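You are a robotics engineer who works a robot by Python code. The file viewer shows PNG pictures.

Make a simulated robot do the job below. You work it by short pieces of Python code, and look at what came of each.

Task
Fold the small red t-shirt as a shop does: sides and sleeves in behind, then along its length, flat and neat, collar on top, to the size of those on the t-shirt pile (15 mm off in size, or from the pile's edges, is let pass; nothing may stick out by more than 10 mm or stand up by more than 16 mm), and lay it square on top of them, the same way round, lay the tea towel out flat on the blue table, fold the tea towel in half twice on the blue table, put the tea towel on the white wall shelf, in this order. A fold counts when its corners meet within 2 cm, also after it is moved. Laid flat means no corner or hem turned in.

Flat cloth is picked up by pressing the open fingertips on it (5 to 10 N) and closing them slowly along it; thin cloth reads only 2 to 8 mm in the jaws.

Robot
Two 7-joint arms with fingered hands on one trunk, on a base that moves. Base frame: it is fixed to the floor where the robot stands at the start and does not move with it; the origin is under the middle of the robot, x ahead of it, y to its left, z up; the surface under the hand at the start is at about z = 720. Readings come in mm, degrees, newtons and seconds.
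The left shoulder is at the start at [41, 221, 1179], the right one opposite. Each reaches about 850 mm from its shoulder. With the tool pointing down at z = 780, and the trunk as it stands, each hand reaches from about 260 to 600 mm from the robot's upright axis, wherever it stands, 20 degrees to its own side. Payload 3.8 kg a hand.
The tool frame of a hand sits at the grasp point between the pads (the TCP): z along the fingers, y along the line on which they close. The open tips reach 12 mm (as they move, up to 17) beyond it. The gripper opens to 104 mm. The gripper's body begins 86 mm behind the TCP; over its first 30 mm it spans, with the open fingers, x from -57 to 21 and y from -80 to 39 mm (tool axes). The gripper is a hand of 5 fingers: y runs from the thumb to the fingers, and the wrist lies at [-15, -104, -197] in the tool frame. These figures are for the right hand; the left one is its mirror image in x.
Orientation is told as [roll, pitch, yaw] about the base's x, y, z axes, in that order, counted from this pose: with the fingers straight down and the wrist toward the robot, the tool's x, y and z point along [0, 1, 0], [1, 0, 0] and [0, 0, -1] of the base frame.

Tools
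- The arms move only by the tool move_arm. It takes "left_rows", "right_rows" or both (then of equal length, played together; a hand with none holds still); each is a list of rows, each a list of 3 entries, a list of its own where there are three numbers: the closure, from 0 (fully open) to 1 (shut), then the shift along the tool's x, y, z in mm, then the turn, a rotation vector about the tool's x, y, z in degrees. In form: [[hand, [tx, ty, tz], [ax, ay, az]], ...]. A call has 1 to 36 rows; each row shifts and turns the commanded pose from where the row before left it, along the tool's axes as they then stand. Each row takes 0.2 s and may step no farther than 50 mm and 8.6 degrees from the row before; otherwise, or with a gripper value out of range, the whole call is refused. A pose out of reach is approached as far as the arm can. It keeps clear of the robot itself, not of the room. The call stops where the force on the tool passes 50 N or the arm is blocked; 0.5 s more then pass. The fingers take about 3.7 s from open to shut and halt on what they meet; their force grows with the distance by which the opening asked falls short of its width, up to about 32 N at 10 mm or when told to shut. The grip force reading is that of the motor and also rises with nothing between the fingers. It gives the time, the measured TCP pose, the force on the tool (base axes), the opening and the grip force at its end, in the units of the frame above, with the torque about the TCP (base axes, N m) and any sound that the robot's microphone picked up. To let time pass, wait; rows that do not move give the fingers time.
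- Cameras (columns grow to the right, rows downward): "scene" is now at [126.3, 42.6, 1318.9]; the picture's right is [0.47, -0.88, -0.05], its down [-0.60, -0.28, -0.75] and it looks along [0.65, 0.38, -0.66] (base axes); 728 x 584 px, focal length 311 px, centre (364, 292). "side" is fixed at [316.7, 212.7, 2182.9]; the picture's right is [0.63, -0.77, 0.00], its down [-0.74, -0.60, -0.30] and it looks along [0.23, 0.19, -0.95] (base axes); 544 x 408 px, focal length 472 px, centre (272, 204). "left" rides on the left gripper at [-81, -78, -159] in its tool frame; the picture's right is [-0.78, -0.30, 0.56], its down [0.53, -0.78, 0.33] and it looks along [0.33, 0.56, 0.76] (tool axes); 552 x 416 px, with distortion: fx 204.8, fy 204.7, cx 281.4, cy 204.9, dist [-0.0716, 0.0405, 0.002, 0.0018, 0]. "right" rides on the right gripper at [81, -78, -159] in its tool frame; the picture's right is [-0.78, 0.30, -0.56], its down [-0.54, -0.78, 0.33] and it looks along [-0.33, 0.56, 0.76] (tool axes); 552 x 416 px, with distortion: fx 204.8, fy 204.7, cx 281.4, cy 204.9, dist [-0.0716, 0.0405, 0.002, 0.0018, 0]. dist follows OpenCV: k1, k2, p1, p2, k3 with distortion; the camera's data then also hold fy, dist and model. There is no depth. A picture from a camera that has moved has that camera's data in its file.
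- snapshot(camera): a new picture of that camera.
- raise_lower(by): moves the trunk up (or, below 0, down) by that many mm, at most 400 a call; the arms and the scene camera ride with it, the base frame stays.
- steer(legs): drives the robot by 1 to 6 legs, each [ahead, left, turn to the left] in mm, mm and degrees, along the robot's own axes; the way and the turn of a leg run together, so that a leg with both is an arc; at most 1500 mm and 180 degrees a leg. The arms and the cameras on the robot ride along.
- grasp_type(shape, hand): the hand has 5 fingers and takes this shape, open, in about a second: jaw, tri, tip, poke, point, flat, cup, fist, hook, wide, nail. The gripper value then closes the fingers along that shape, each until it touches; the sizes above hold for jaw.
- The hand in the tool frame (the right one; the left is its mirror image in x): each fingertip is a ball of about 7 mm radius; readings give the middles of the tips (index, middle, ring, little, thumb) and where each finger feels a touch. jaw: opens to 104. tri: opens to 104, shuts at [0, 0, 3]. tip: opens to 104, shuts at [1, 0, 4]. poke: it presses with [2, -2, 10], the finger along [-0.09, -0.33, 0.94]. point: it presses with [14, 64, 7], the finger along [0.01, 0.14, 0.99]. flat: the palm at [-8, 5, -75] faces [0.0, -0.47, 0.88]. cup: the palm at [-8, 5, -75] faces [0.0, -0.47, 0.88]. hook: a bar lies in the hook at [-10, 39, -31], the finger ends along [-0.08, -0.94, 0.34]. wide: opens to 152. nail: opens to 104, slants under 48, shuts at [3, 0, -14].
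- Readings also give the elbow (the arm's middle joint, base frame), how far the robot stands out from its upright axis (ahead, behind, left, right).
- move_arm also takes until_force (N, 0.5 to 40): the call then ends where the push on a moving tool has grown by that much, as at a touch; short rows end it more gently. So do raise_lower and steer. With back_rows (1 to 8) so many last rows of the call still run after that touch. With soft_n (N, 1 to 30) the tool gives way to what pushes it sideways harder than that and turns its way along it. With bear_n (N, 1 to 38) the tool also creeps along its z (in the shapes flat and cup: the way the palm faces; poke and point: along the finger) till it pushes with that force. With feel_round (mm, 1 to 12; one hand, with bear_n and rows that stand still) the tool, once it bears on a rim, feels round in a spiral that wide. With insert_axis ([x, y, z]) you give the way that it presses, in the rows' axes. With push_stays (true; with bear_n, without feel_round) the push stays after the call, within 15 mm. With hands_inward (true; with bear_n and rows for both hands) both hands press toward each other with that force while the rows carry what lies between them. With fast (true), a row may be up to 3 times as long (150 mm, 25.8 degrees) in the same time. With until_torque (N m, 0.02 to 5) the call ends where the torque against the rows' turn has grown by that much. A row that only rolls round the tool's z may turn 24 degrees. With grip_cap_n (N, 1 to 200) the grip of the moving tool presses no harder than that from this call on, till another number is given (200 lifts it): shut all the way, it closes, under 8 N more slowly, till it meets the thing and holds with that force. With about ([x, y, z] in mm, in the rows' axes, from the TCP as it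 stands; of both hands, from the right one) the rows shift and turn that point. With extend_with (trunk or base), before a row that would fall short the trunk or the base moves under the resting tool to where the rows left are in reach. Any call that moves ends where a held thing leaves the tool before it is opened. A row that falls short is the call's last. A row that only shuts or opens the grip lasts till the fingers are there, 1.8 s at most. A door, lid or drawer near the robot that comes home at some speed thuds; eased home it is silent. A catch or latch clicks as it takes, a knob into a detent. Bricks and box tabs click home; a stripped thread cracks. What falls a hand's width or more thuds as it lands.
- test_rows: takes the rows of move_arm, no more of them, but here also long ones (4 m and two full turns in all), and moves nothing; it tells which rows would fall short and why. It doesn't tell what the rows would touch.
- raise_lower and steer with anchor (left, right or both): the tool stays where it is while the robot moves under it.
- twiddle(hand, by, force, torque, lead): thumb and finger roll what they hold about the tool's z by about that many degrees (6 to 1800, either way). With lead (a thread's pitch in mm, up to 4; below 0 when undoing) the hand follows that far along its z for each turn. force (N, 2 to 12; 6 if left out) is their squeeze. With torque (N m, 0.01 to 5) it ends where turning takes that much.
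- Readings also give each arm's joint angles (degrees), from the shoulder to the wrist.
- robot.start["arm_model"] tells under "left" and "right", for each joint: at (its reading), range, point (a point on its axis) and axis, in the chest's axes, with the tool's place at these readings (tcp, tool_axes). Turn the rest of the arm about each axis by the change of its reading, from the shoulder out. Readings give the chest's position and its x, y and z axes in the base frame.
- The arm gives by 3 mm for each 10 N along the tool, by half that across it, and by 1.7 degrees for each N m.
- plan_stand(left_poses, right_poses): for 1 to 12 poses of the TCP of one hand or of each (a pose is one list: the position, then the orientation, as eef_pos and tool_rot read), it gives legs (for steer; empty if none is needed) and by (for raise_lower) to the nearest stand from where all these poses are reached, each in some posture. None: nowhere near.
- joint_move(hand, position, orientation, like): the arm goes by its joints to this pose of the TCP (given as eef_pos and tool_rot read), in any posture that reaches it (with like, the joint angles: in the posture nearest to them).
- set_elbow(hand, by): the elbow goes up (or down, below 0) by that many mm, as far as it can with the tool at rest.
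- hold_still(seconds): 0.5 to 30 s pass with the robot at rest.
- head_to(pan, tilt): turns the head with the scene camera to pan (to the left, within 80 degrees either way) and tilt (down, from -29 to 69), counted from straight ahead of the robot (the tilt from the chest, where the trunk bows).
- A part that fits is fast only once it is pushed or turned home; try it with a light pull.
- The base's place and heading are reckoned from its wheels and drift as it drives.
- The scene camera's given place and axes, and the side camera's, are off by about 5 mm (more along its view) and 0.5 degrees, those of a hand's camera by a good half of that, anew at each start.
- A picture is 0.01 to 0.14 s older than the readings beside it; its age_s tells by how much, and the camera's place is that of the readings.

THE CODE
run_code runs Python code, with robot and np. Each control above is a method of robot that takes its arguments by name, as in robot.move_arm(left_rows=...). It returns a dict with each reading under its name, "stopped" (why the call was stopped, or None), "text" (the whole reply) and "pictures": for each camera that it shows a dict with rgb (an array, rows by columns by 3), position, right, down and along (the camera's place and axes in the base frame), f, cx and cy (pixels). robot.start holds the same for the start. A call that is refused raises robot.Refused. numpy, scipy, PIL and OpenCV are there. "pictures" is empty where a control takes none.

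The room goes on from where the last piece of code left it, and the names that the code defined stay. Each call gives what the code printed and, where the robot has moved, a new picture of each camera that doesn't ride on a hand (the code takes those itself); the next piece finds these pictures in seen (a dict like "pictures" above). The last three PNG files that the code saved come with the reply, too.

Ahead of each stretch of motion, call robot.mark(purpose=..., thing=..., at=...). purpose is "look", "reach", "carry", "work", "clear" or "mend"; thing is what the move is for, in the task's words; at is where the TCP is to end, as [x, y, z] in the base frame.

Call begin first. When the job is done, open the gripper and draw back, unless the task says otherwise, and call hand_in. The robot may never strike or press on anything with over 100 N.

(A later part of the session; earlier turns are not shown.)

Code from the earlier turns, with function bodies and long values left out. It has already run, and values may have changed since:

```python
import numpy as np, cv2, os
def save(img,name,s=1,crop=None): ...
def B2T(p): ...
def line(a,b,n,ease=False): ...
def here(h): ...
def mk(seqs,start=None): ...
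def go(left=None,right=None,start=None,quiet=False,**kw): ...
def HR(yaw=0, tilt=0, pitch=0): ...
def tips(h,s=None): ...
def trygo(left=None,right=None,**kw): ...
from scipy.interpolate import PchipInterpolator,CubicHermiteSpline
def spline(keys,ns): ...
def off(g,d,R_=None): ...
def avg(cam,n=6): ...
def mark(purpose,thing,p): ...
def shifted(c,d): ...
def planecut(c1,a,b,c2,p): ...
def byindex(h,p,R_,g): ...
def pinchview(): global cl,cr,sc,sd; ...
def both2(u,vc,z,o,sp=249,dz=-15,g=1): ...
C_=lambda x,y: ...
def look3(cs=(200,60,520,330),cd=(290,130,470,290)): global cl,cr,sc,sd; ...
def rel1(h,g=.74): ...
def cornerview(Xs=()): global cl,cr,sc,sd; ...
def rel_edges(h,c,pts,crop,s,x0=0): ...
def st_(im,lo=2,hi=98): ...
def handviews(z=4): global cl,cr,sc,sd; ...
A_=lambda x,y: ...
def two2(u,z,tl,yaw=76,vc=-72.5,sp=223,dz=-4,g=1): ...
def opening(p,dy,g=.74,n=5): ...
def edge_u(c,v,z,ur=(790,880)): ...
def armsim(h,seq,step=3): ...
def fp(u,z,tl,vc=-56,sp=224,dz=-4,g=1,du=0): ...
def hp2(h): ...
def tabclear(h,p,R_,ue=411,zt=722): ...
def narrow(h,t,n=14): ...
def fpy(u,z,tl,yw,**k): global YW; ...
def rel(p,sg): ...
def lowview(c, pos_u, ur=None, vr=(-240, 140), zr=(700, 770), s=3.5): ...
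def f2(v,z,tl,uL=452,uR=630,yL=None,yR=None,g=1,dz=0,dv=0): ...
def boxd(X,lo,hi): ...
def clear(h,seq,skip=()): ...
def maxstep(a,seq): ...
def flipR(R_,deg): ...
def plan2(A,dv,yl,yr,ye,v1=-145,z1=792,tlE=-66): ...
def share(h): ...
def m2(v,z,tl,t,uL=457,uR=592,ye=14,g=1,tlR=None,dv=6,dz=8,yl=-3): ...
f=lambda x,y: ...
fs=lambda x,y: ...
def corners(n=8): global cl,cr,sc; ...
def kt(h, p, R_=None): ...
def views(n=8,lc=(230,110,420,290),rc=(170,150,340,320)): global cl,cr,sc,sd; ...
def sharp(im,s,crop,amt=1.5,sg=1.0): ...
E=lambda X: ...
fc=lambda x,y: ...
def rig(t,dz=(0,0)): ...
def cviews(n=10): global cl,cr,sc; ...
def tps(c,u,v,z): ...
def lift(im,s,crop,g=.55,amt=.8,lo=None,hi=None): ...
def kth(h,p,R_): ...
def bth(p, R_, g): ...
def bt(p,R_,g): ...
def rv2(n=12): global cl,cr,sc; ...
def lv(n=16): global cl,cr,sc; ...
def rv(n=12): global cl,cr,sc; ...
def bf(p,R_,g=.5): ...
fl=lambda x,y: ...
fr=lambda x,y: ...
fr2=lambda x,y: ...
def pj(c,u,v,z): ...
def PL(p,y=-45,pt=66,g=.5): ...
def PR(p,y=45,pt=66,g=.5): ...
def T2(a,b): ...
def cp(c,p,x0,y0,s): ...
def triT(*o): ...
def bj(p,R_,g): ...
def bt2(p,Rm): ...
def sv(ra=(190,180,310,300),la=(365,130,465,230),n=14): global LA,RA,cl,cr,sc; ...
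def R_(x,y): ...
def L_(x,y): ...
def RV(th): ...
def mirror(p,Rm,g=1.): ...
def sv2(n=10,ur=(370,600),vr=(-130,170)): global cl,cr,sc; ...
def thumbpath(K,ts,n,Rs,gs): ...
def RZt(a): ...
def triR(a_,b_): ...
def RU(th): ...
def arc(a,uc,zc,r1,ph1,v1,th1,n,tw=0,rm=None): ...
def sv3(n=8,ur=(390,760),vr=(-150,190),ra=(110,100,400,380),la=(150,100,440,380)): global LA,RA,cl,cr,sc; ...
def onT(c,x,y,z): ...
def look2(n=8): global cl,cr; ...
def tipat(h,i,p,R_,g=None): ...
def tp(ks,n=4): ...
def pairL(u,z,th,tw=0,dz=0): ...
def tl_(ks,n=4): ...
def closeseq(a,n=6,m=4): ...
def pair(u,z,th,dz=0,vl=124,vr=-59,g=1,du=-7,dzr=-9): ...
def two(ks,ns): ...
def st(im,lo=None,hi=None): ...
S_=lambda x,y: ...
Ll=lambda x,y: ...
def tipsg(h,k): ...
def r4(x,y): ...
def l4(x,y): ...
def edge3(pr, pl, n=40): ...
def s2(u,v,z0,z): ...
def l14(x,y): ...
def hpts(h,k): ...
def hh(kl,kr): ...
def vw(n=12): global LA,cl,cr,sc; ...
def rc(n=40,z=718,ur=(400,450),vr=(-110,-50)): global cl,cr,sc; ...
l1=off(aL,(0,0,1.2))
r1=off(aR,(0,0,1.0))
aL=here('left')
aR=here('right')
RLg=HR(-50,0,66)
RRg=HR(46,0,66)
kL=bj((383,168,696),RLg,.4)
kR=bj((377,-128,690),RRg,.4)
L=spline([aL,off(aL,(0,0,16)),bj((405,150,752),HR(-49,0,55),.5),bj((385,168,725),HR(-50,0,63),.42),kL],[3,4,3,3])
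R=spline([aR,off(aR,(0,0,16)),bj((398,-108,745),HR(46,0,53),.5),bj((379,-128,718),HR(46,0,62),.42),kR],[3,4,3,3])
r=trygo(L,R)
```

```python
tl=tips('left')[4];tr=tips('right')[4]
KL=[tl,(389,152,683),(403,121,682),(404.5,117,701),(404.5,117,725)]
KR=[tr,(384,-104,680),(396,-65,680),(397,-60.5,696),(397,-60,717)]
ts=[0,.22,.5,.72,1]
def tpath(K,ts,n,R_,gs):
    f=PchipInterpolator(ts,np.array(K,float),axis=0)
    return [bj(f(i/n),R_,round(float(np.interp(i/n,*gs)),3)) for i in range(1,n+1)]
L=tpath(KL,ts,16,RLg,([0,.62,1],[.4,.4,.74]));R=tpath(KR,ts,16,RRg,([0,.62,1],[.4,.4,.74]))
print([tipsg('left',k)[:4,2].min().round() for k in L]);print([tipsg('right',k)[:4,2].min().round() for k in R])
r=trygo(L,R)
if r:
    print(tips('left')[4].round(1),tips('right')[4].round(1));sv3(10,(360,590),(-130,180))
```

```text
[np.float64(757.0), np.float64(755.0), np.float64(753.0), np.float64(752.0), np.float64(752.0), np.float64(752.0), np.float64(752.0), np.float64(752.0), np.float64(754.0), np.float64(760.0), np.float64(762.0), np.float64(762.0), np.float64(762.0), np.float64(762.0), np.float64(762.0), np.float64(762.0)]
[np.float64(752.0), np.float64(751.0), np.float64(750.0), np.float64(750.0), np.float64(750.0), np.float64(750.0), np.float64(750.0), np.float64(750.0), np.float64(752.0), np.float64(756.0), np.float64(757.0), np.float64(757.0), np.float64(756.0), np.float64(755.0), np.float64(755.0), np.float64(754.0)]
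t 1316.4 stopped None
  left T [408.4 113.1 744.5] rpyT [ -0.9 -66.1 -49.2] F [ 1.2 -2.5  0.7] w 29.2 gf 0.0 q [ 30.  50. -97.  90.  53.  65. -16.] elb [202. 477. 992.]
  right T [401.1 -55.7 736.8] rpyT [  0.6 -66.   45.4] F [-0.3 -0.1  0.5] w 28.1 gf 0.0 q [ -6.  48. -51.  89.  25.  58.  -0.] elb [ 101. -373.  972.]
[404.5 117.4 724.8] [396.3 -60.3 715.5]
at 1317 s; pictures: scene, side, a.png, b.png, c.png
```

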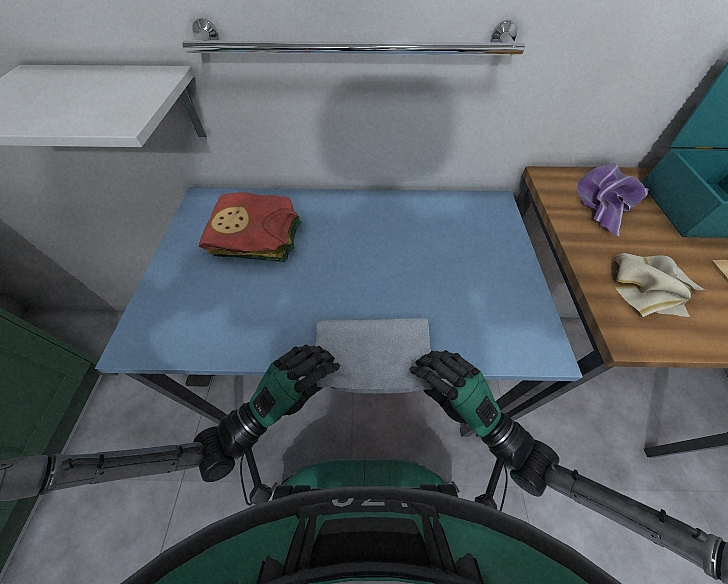

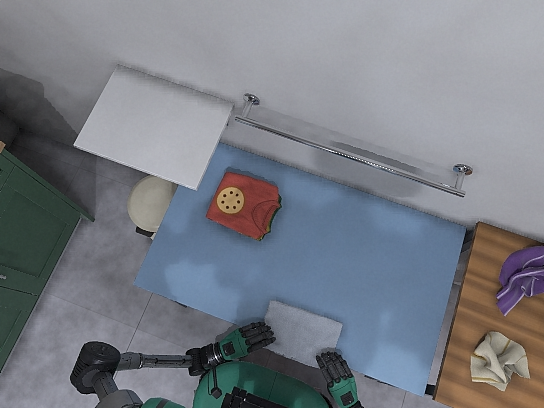

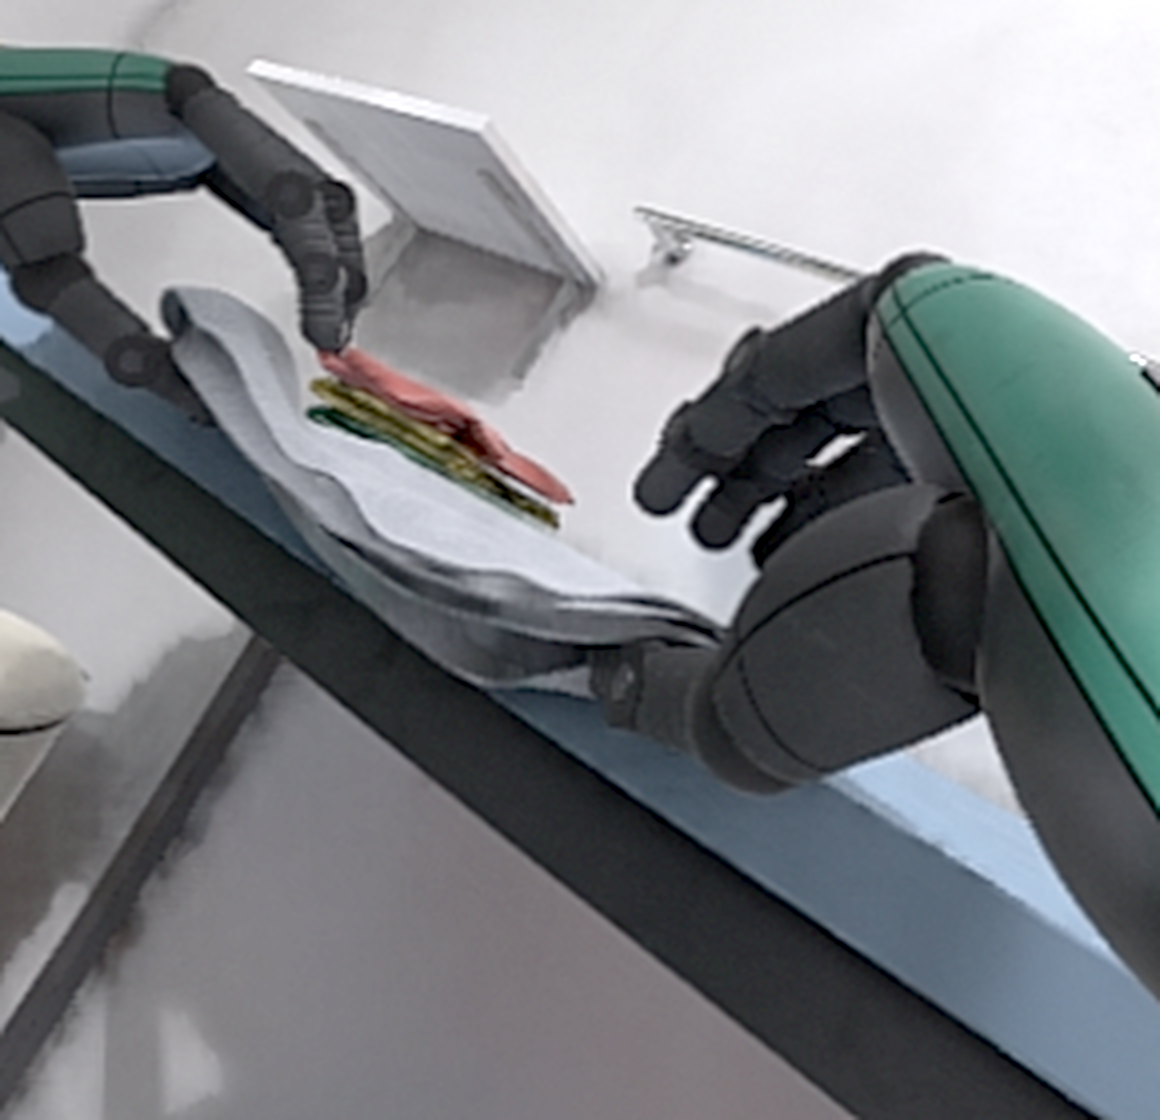

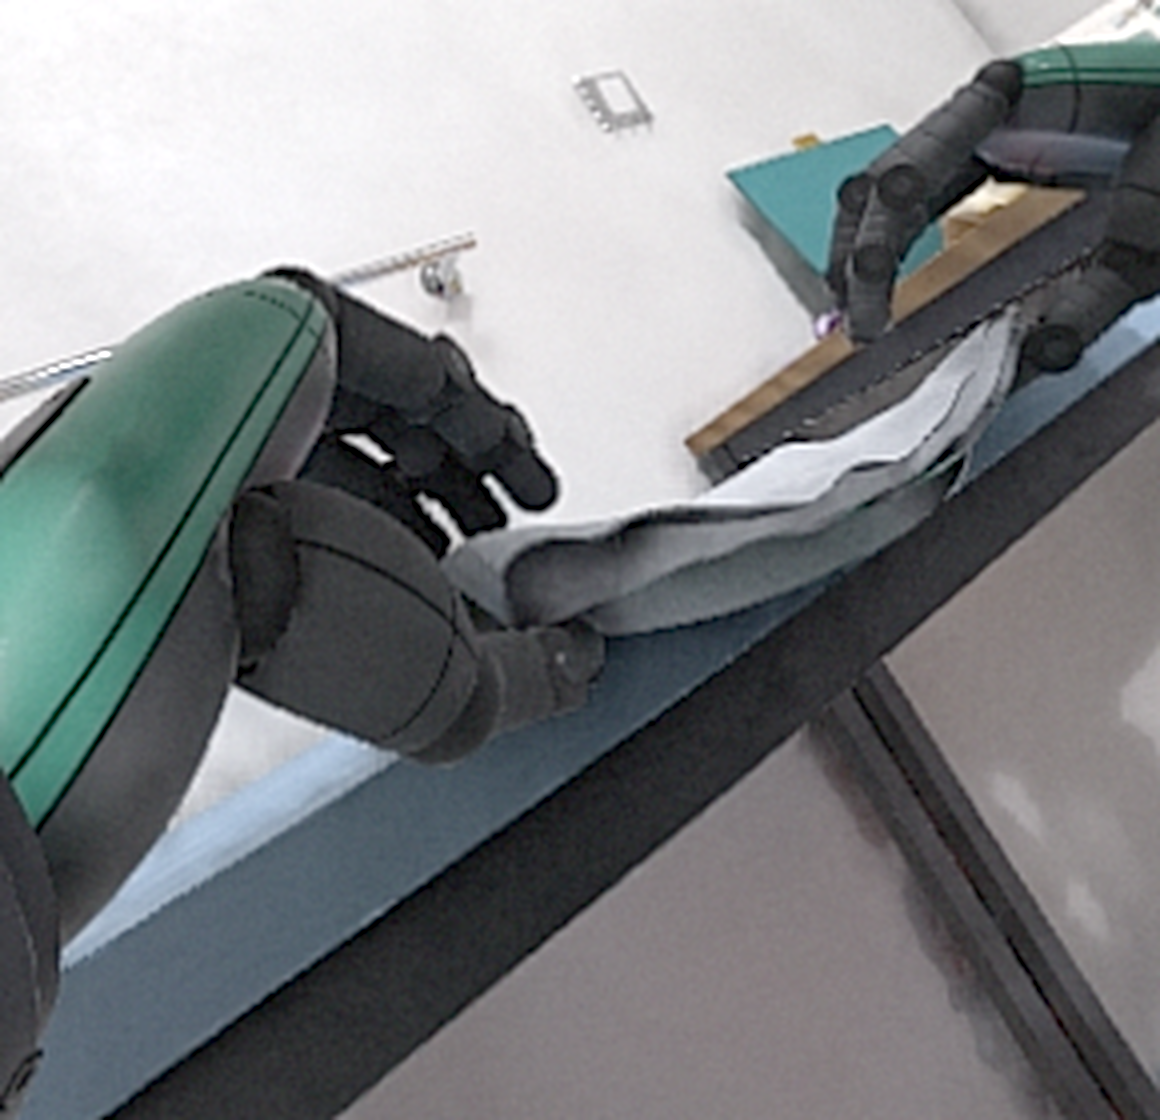

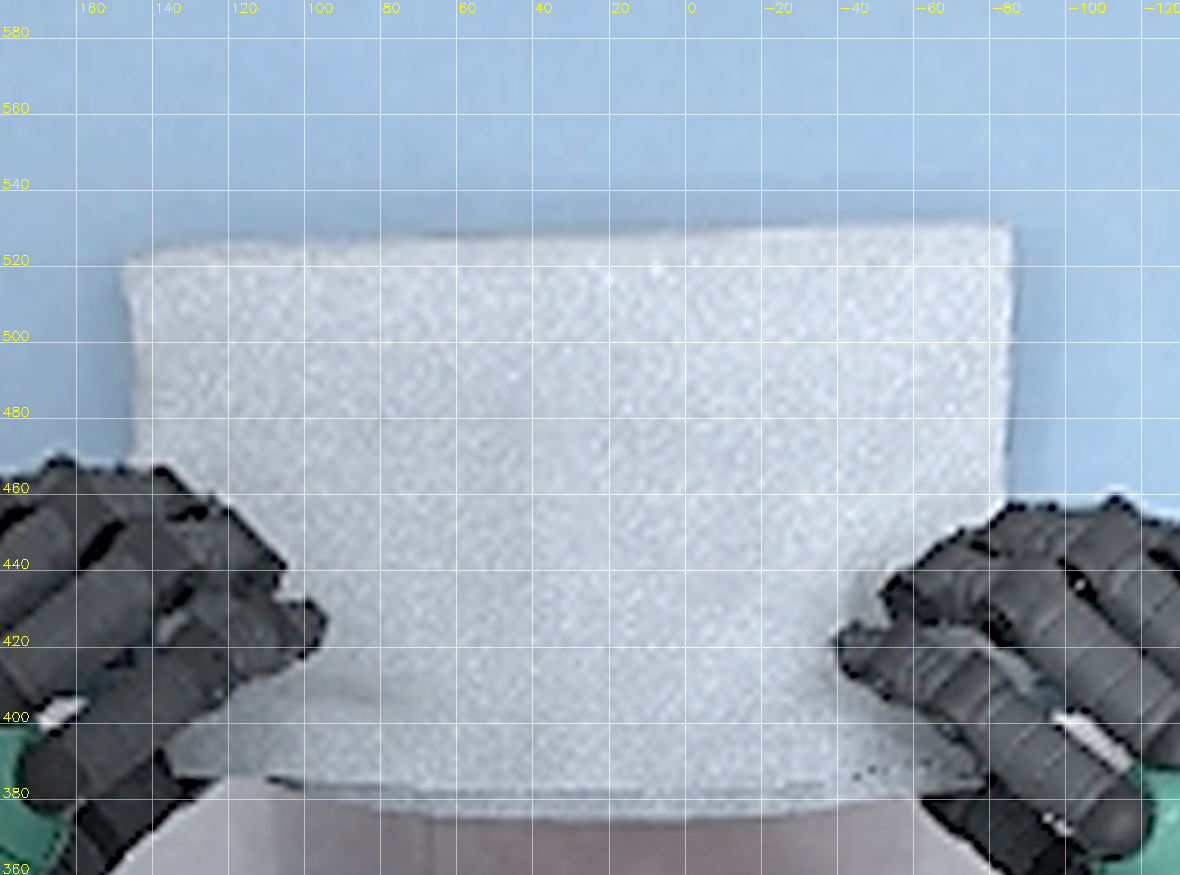

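```python
cr=avg('right',30);cl=avg('left',30)
RA=(215,230,305,295);save(lift(cr['rgb'],13,RA,.9,1.0),'a.png')
LA=(365,165,425,235);save(lift(cl['rgb'],16,LA,.9,1.0),'b.png')
save(np.hstack([lift(cr['rgb'],10,(135,160,195,240),.9,1.),lift(cl['rgb'],10,(255,215,315,295),.9,1.)]),'c.png')
```

```text
at 1317 s; pictures: a.png, b.png, c.png
```

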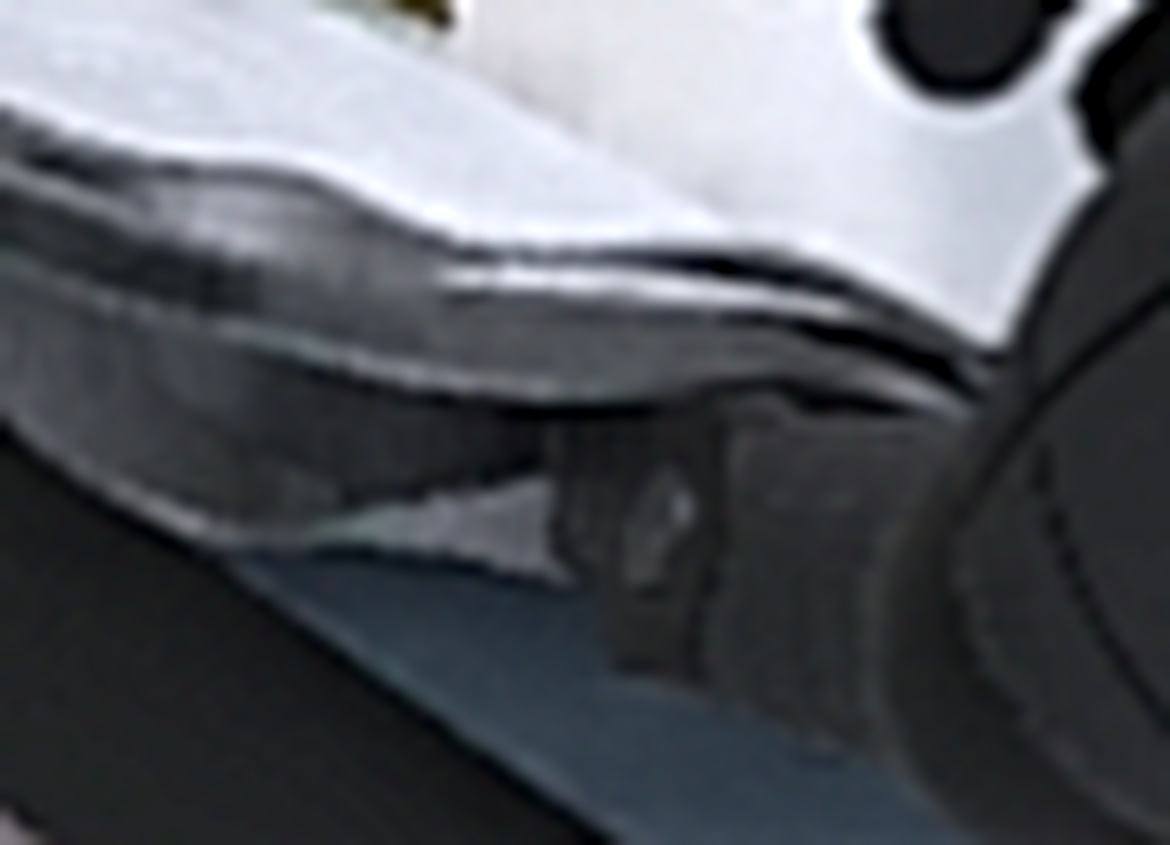

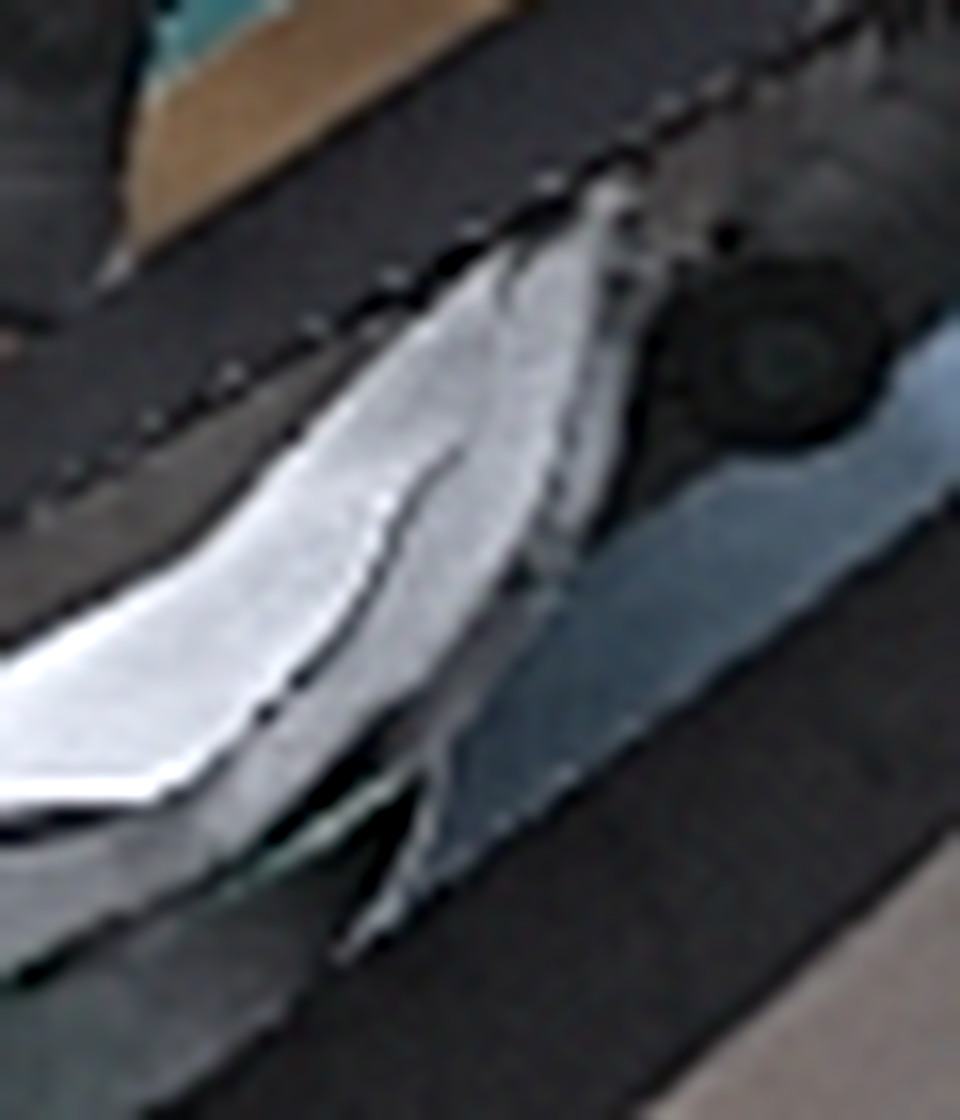

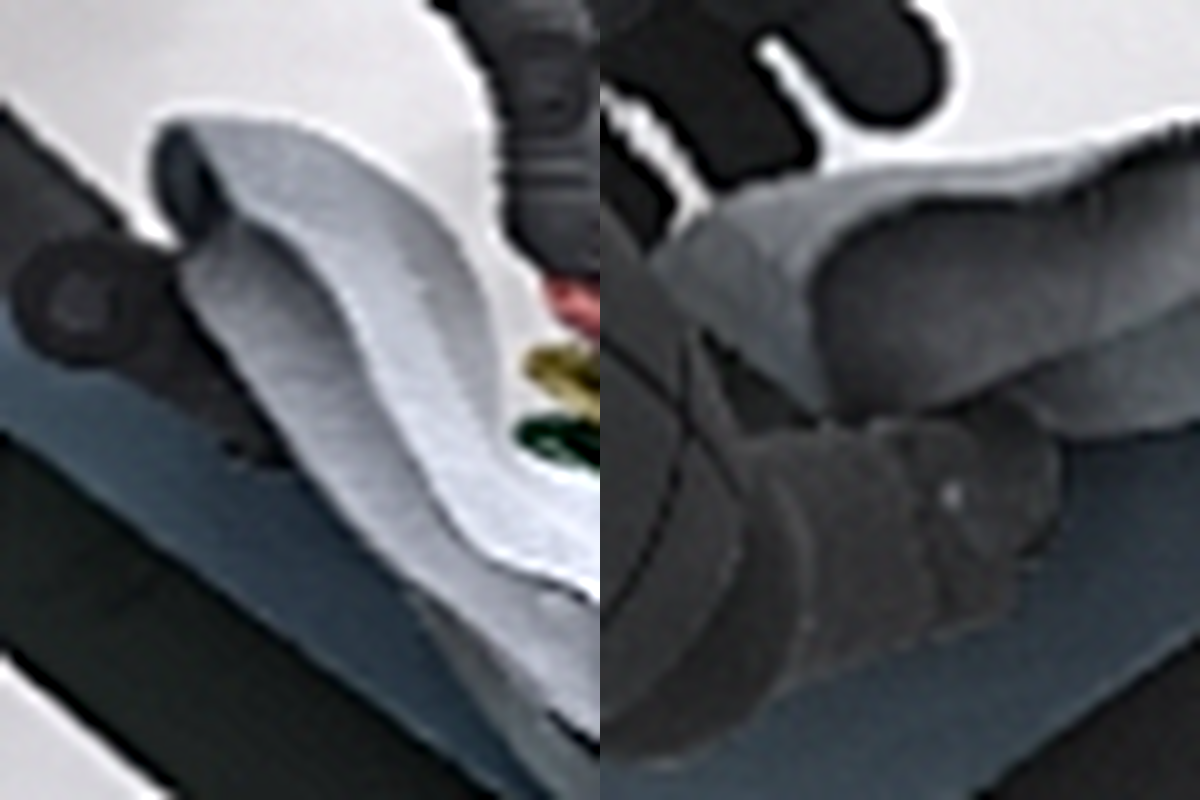

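```python
cr=avg('right',60);cl=avg('left',60)
def dk(c,crop,s,lo=None,hi=None):
    x0,y0,x1,y1=crop;im=np.asarray(c['rgb'],np.float32)[y0:y1,x0:x1]
    im=cv2.resize(im,None,fx=s,fy=s,interpolation=cv2.INTER_CUBIC);g=np.log(np.maximum(im,1)+4)
    lo=np.percentile(g,1) if lo is None else np.log(lo+4);hi=np.percentile(g,85) if hi is None else np.log(hi+4)
    return (np.clip((g-lo)/(hi-lo),0,1)*255).astype(np.uint8)
save(dk(cr,(235,245,295,290),20,12,90),'a.png');save(dk(cl,(262,225,322,275),20,12,90),'b.png');save(dk(cl,(380,170,420,230),19,10,130),'c.png')
print(B2T(cr['position']).round(),B2T(cl['position']).round())
```

```text
[ 220. -128.  731.] [233. 196. 738.]
at 1317 s; pictures: a.png, b.png, c.png
```

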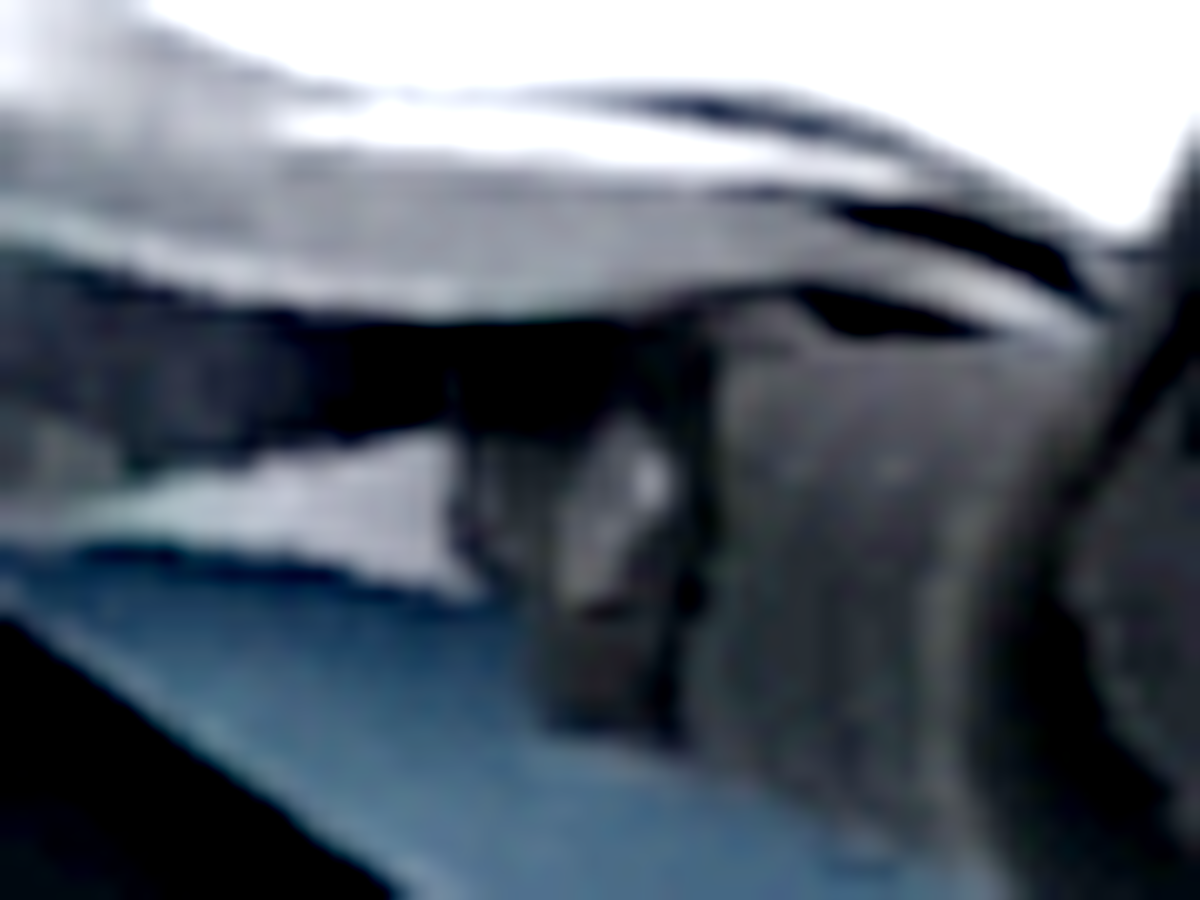

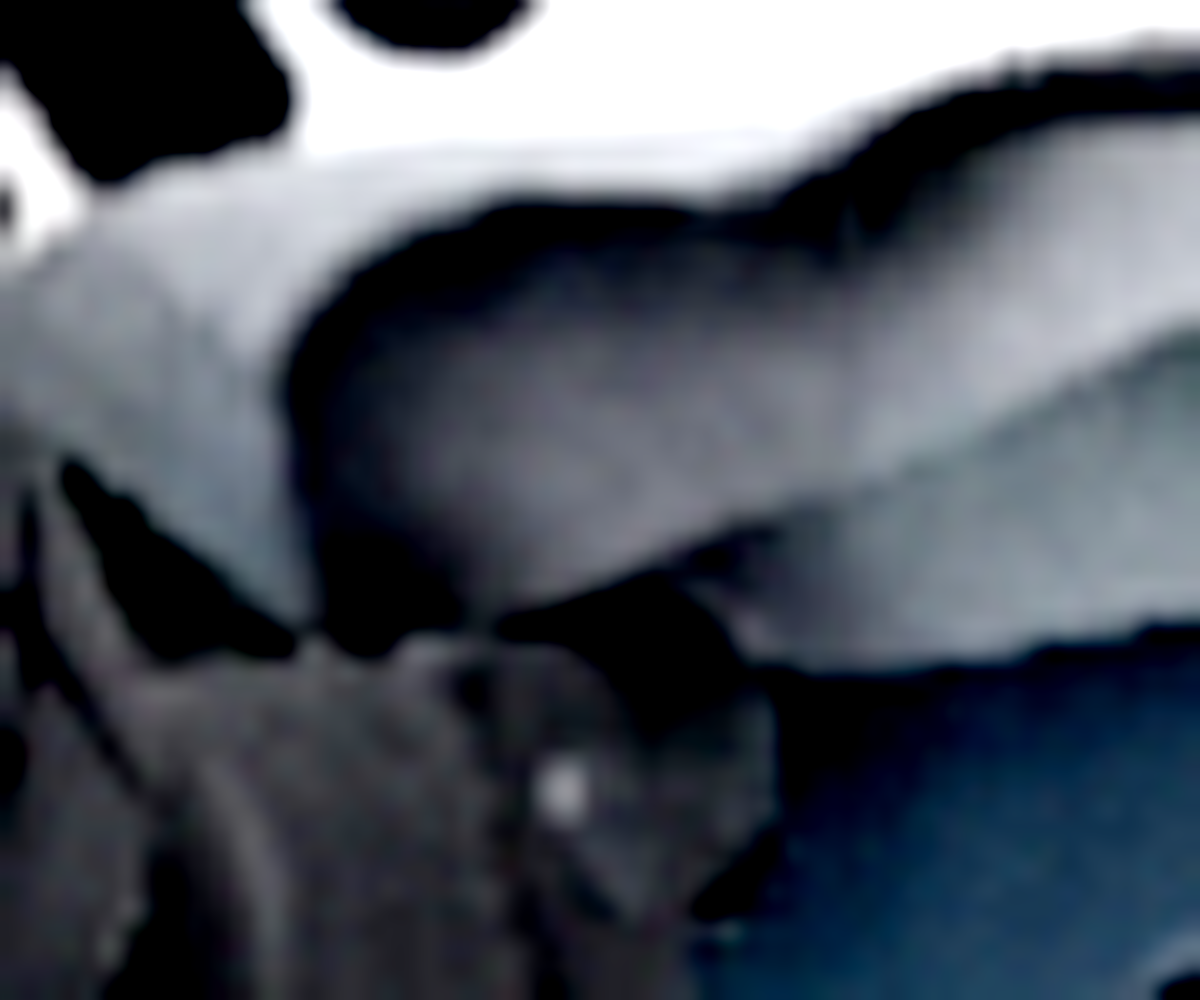

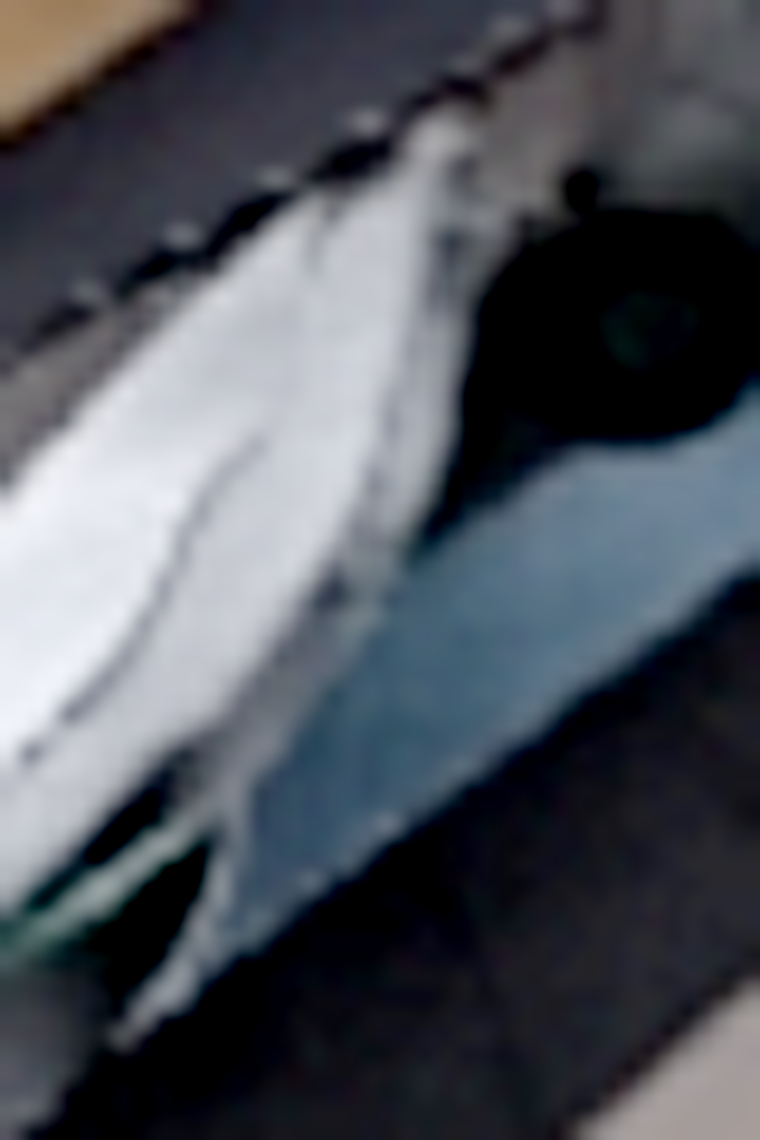

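```python
tl=tips('left')[4];tr=tips('right')[4]
KL=[tl,(402,117,702),(401,117,672)];KR=[tr,(394.5,-60,695),(394,-60,665)]
L=tpath(KL,[0,.5,1],14,RLg,([0,.15,.85,1],[.74,.74,.3,.3]));R=tpath(KR,[0,.5,1],14,RRg,([0,.15,.85,1],[.74,.74,.3,.3]))
print([int(tipsg('left',k)[:4,2].min()) for k in L]);print([int(tipsg('right',k)[:4,2].min()) for k in R])
mark('mend','tea towel',R[-1][0])
print(robot.test_rows(**mk({'left':L,'right':R}))['text'][:500])
```

```text
[759, 756, 756, 757, 758, 759, 760, 760, 760, 761, 760, 760, 755, 750]
[750, 747, 748, 750, 751, 752, 753, 753, 754, 754, 754, 753, 748, 743]
every row is in reach
left fingertips at the last pose, as now bent (base frame): [[366.0, 229.0, 730.0], [374.0, 244.0, 730.0], [380.0, 261.0, 733.0], [379.0, 279.0, 740.0], [353.0, 244.0, 692.0]]
right fingertips at the last pose, as now bent (base frame): [[405.0, 107.0, 723.0], [420.0, 100.0, 723.0], [434.0, 89.0, 725.0], [444.0, 74.0, 733.0], [403.0, 88.0, 685.0]]
at 1317 s; pictures: scene, side
```

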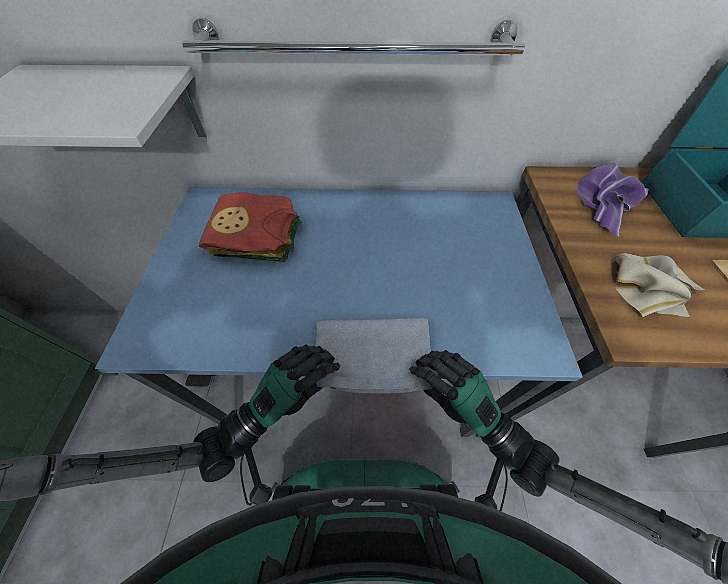

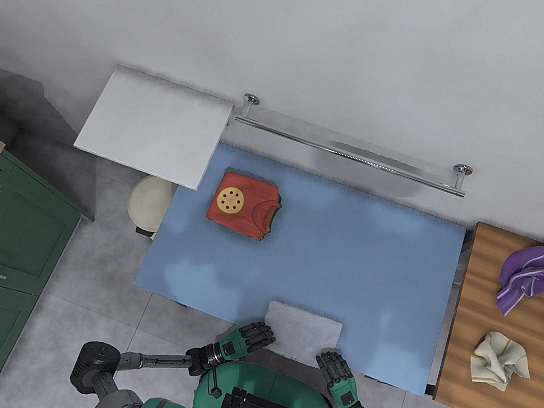

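```python
r=trygo(L,R)
if r:
    print(tips('left').round(1),tips('right').round(1));sv3(10,(360,590),(-130,180))
```

```text
t 1319.9 stopped None
  left T [411.  105.6 713.6] rpyT [  0.7 -66.1 -50.6] F [ 0.8 -2.4  0.9] w 70.6 gf 0.1 q [ 30.  44. -99.  80.  52.  68. -14.] elb [209. 453. 973.]
  right T [404.3 -49.1 706.6] rpyT [ -1.1 -66.   46.9] F [-0.1  0.1  0.4] w 75.7 gf 0.0 q [ -3.  42. -53.  80.  22.  61.   1.] elb [ 109. -351.  953.]
[[420.   85.7 751.2]
 [432.2  96.3 751.5]
 [444.7 109.7 753.2]
 [446.9 128.7 761.5]
 [402.  117.4 672.3]] [[414.8 -29.3 744.3]
 [427.5 -40.9 745.1]
 [437.  -56.  747.4]
 [439.3 -73.8 753.4]
 [393.8 -60.1 665.1]]
at 1320 s; pictures: scene, side, a.png, b.png, c.png
```

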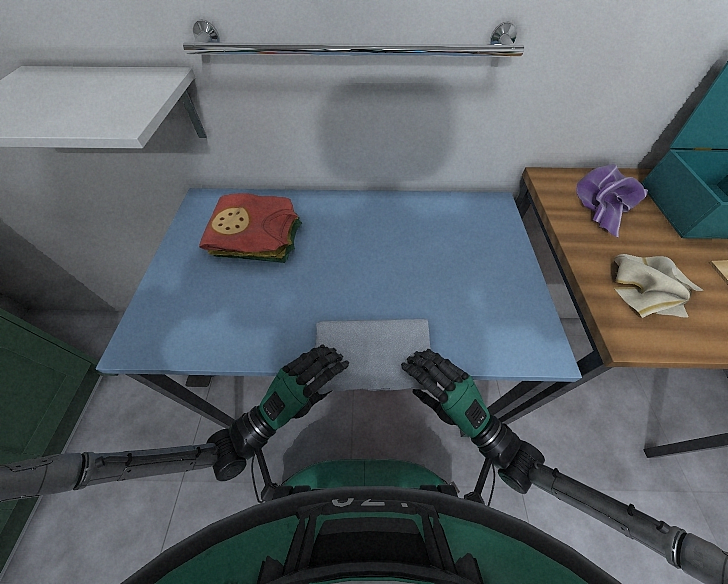

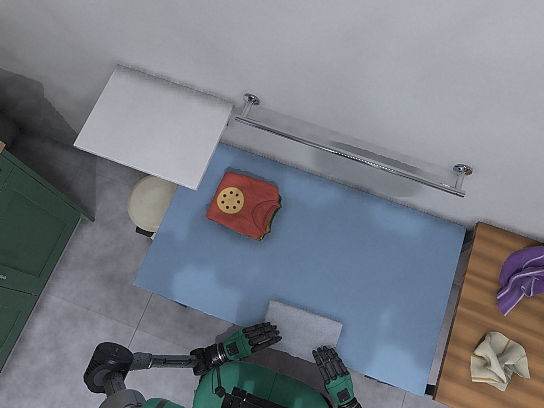

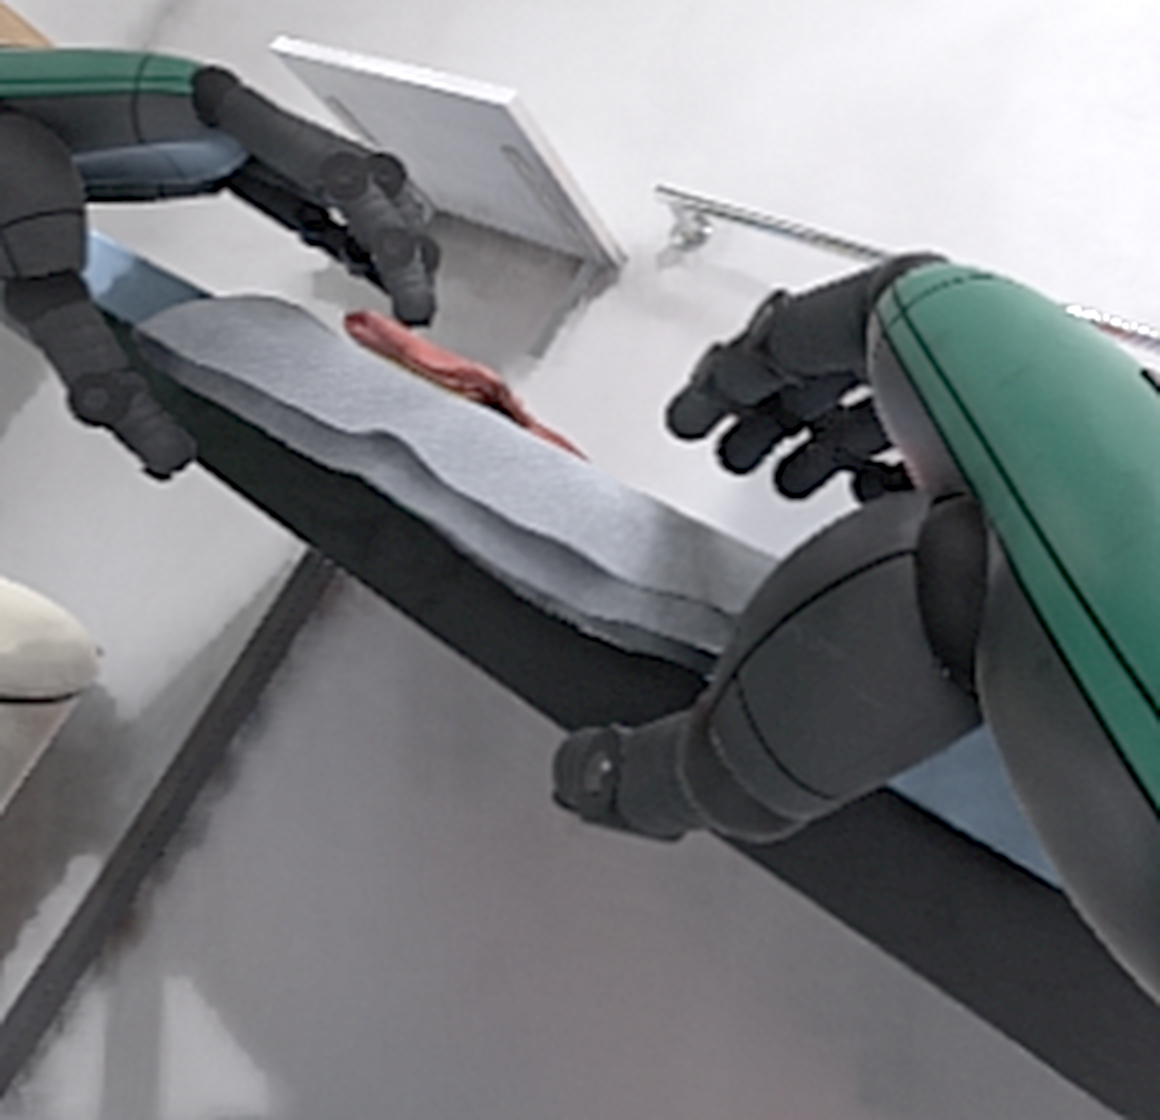

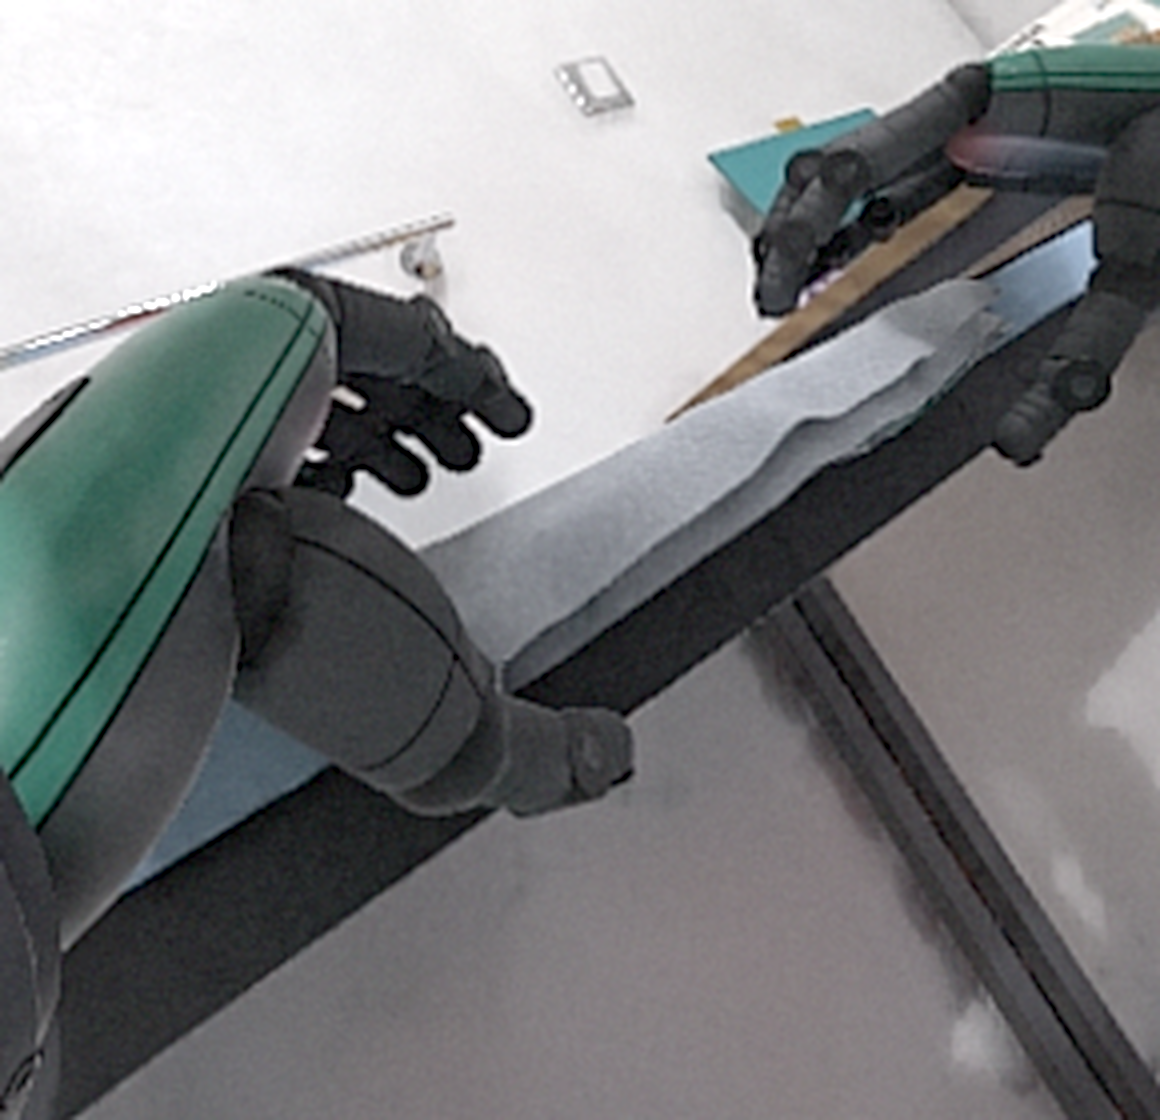

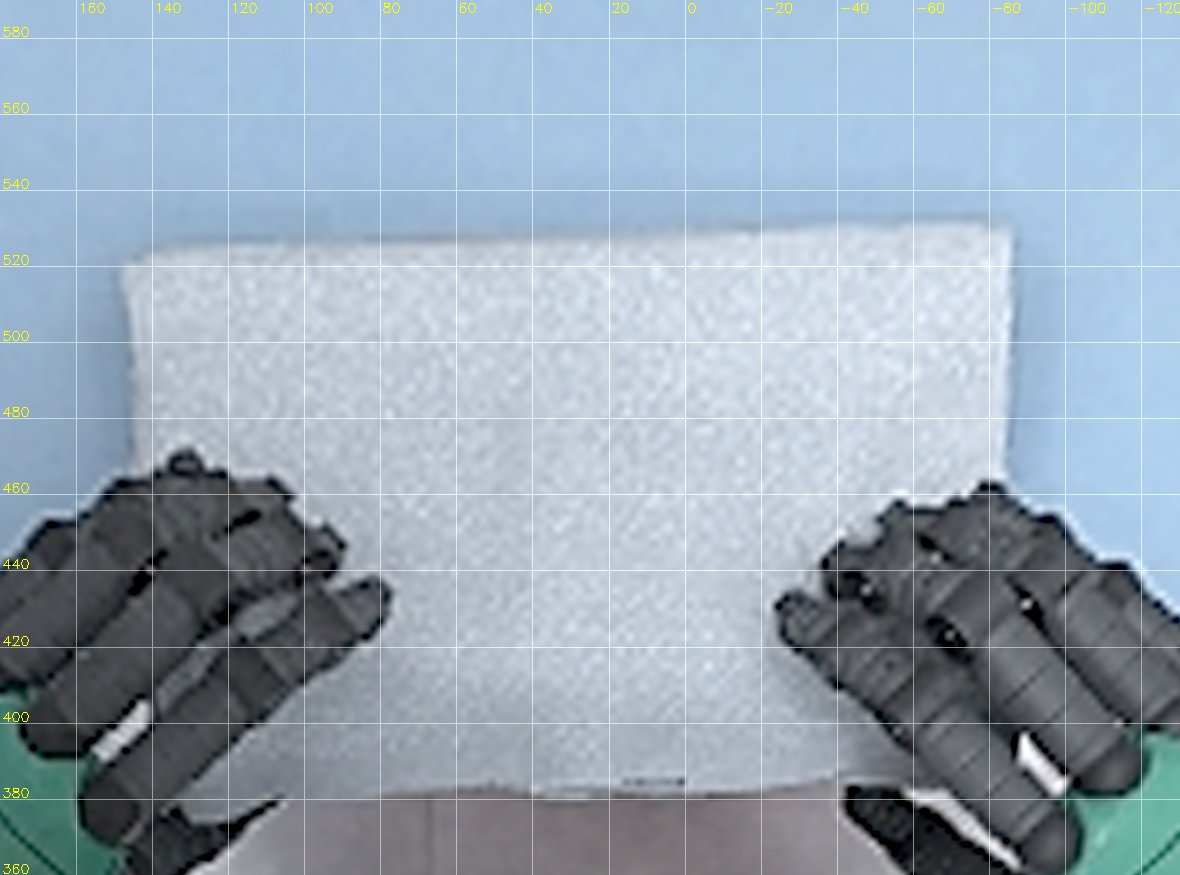

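```python
cr=avg('right',50);cl=avg('left',50)
save(dk(cr,(215,215,305,305),13,8,130),'a.png');save(dk(cl,(350,155,430,235),14,8,130),'b.png')
save(np.hstack([dk(cr,(125,160,185,240),10,8,130),dk(cl,(260,225,320,305),10,8,130)]),'c.png')
print(B2T(cr['position']).round(),B2T(cl['position']).round())
```

```text
[ 223. -121.  699.] [235. 189. 706.]
at 1320 s; pictures: a.png, b.png, c.png
```

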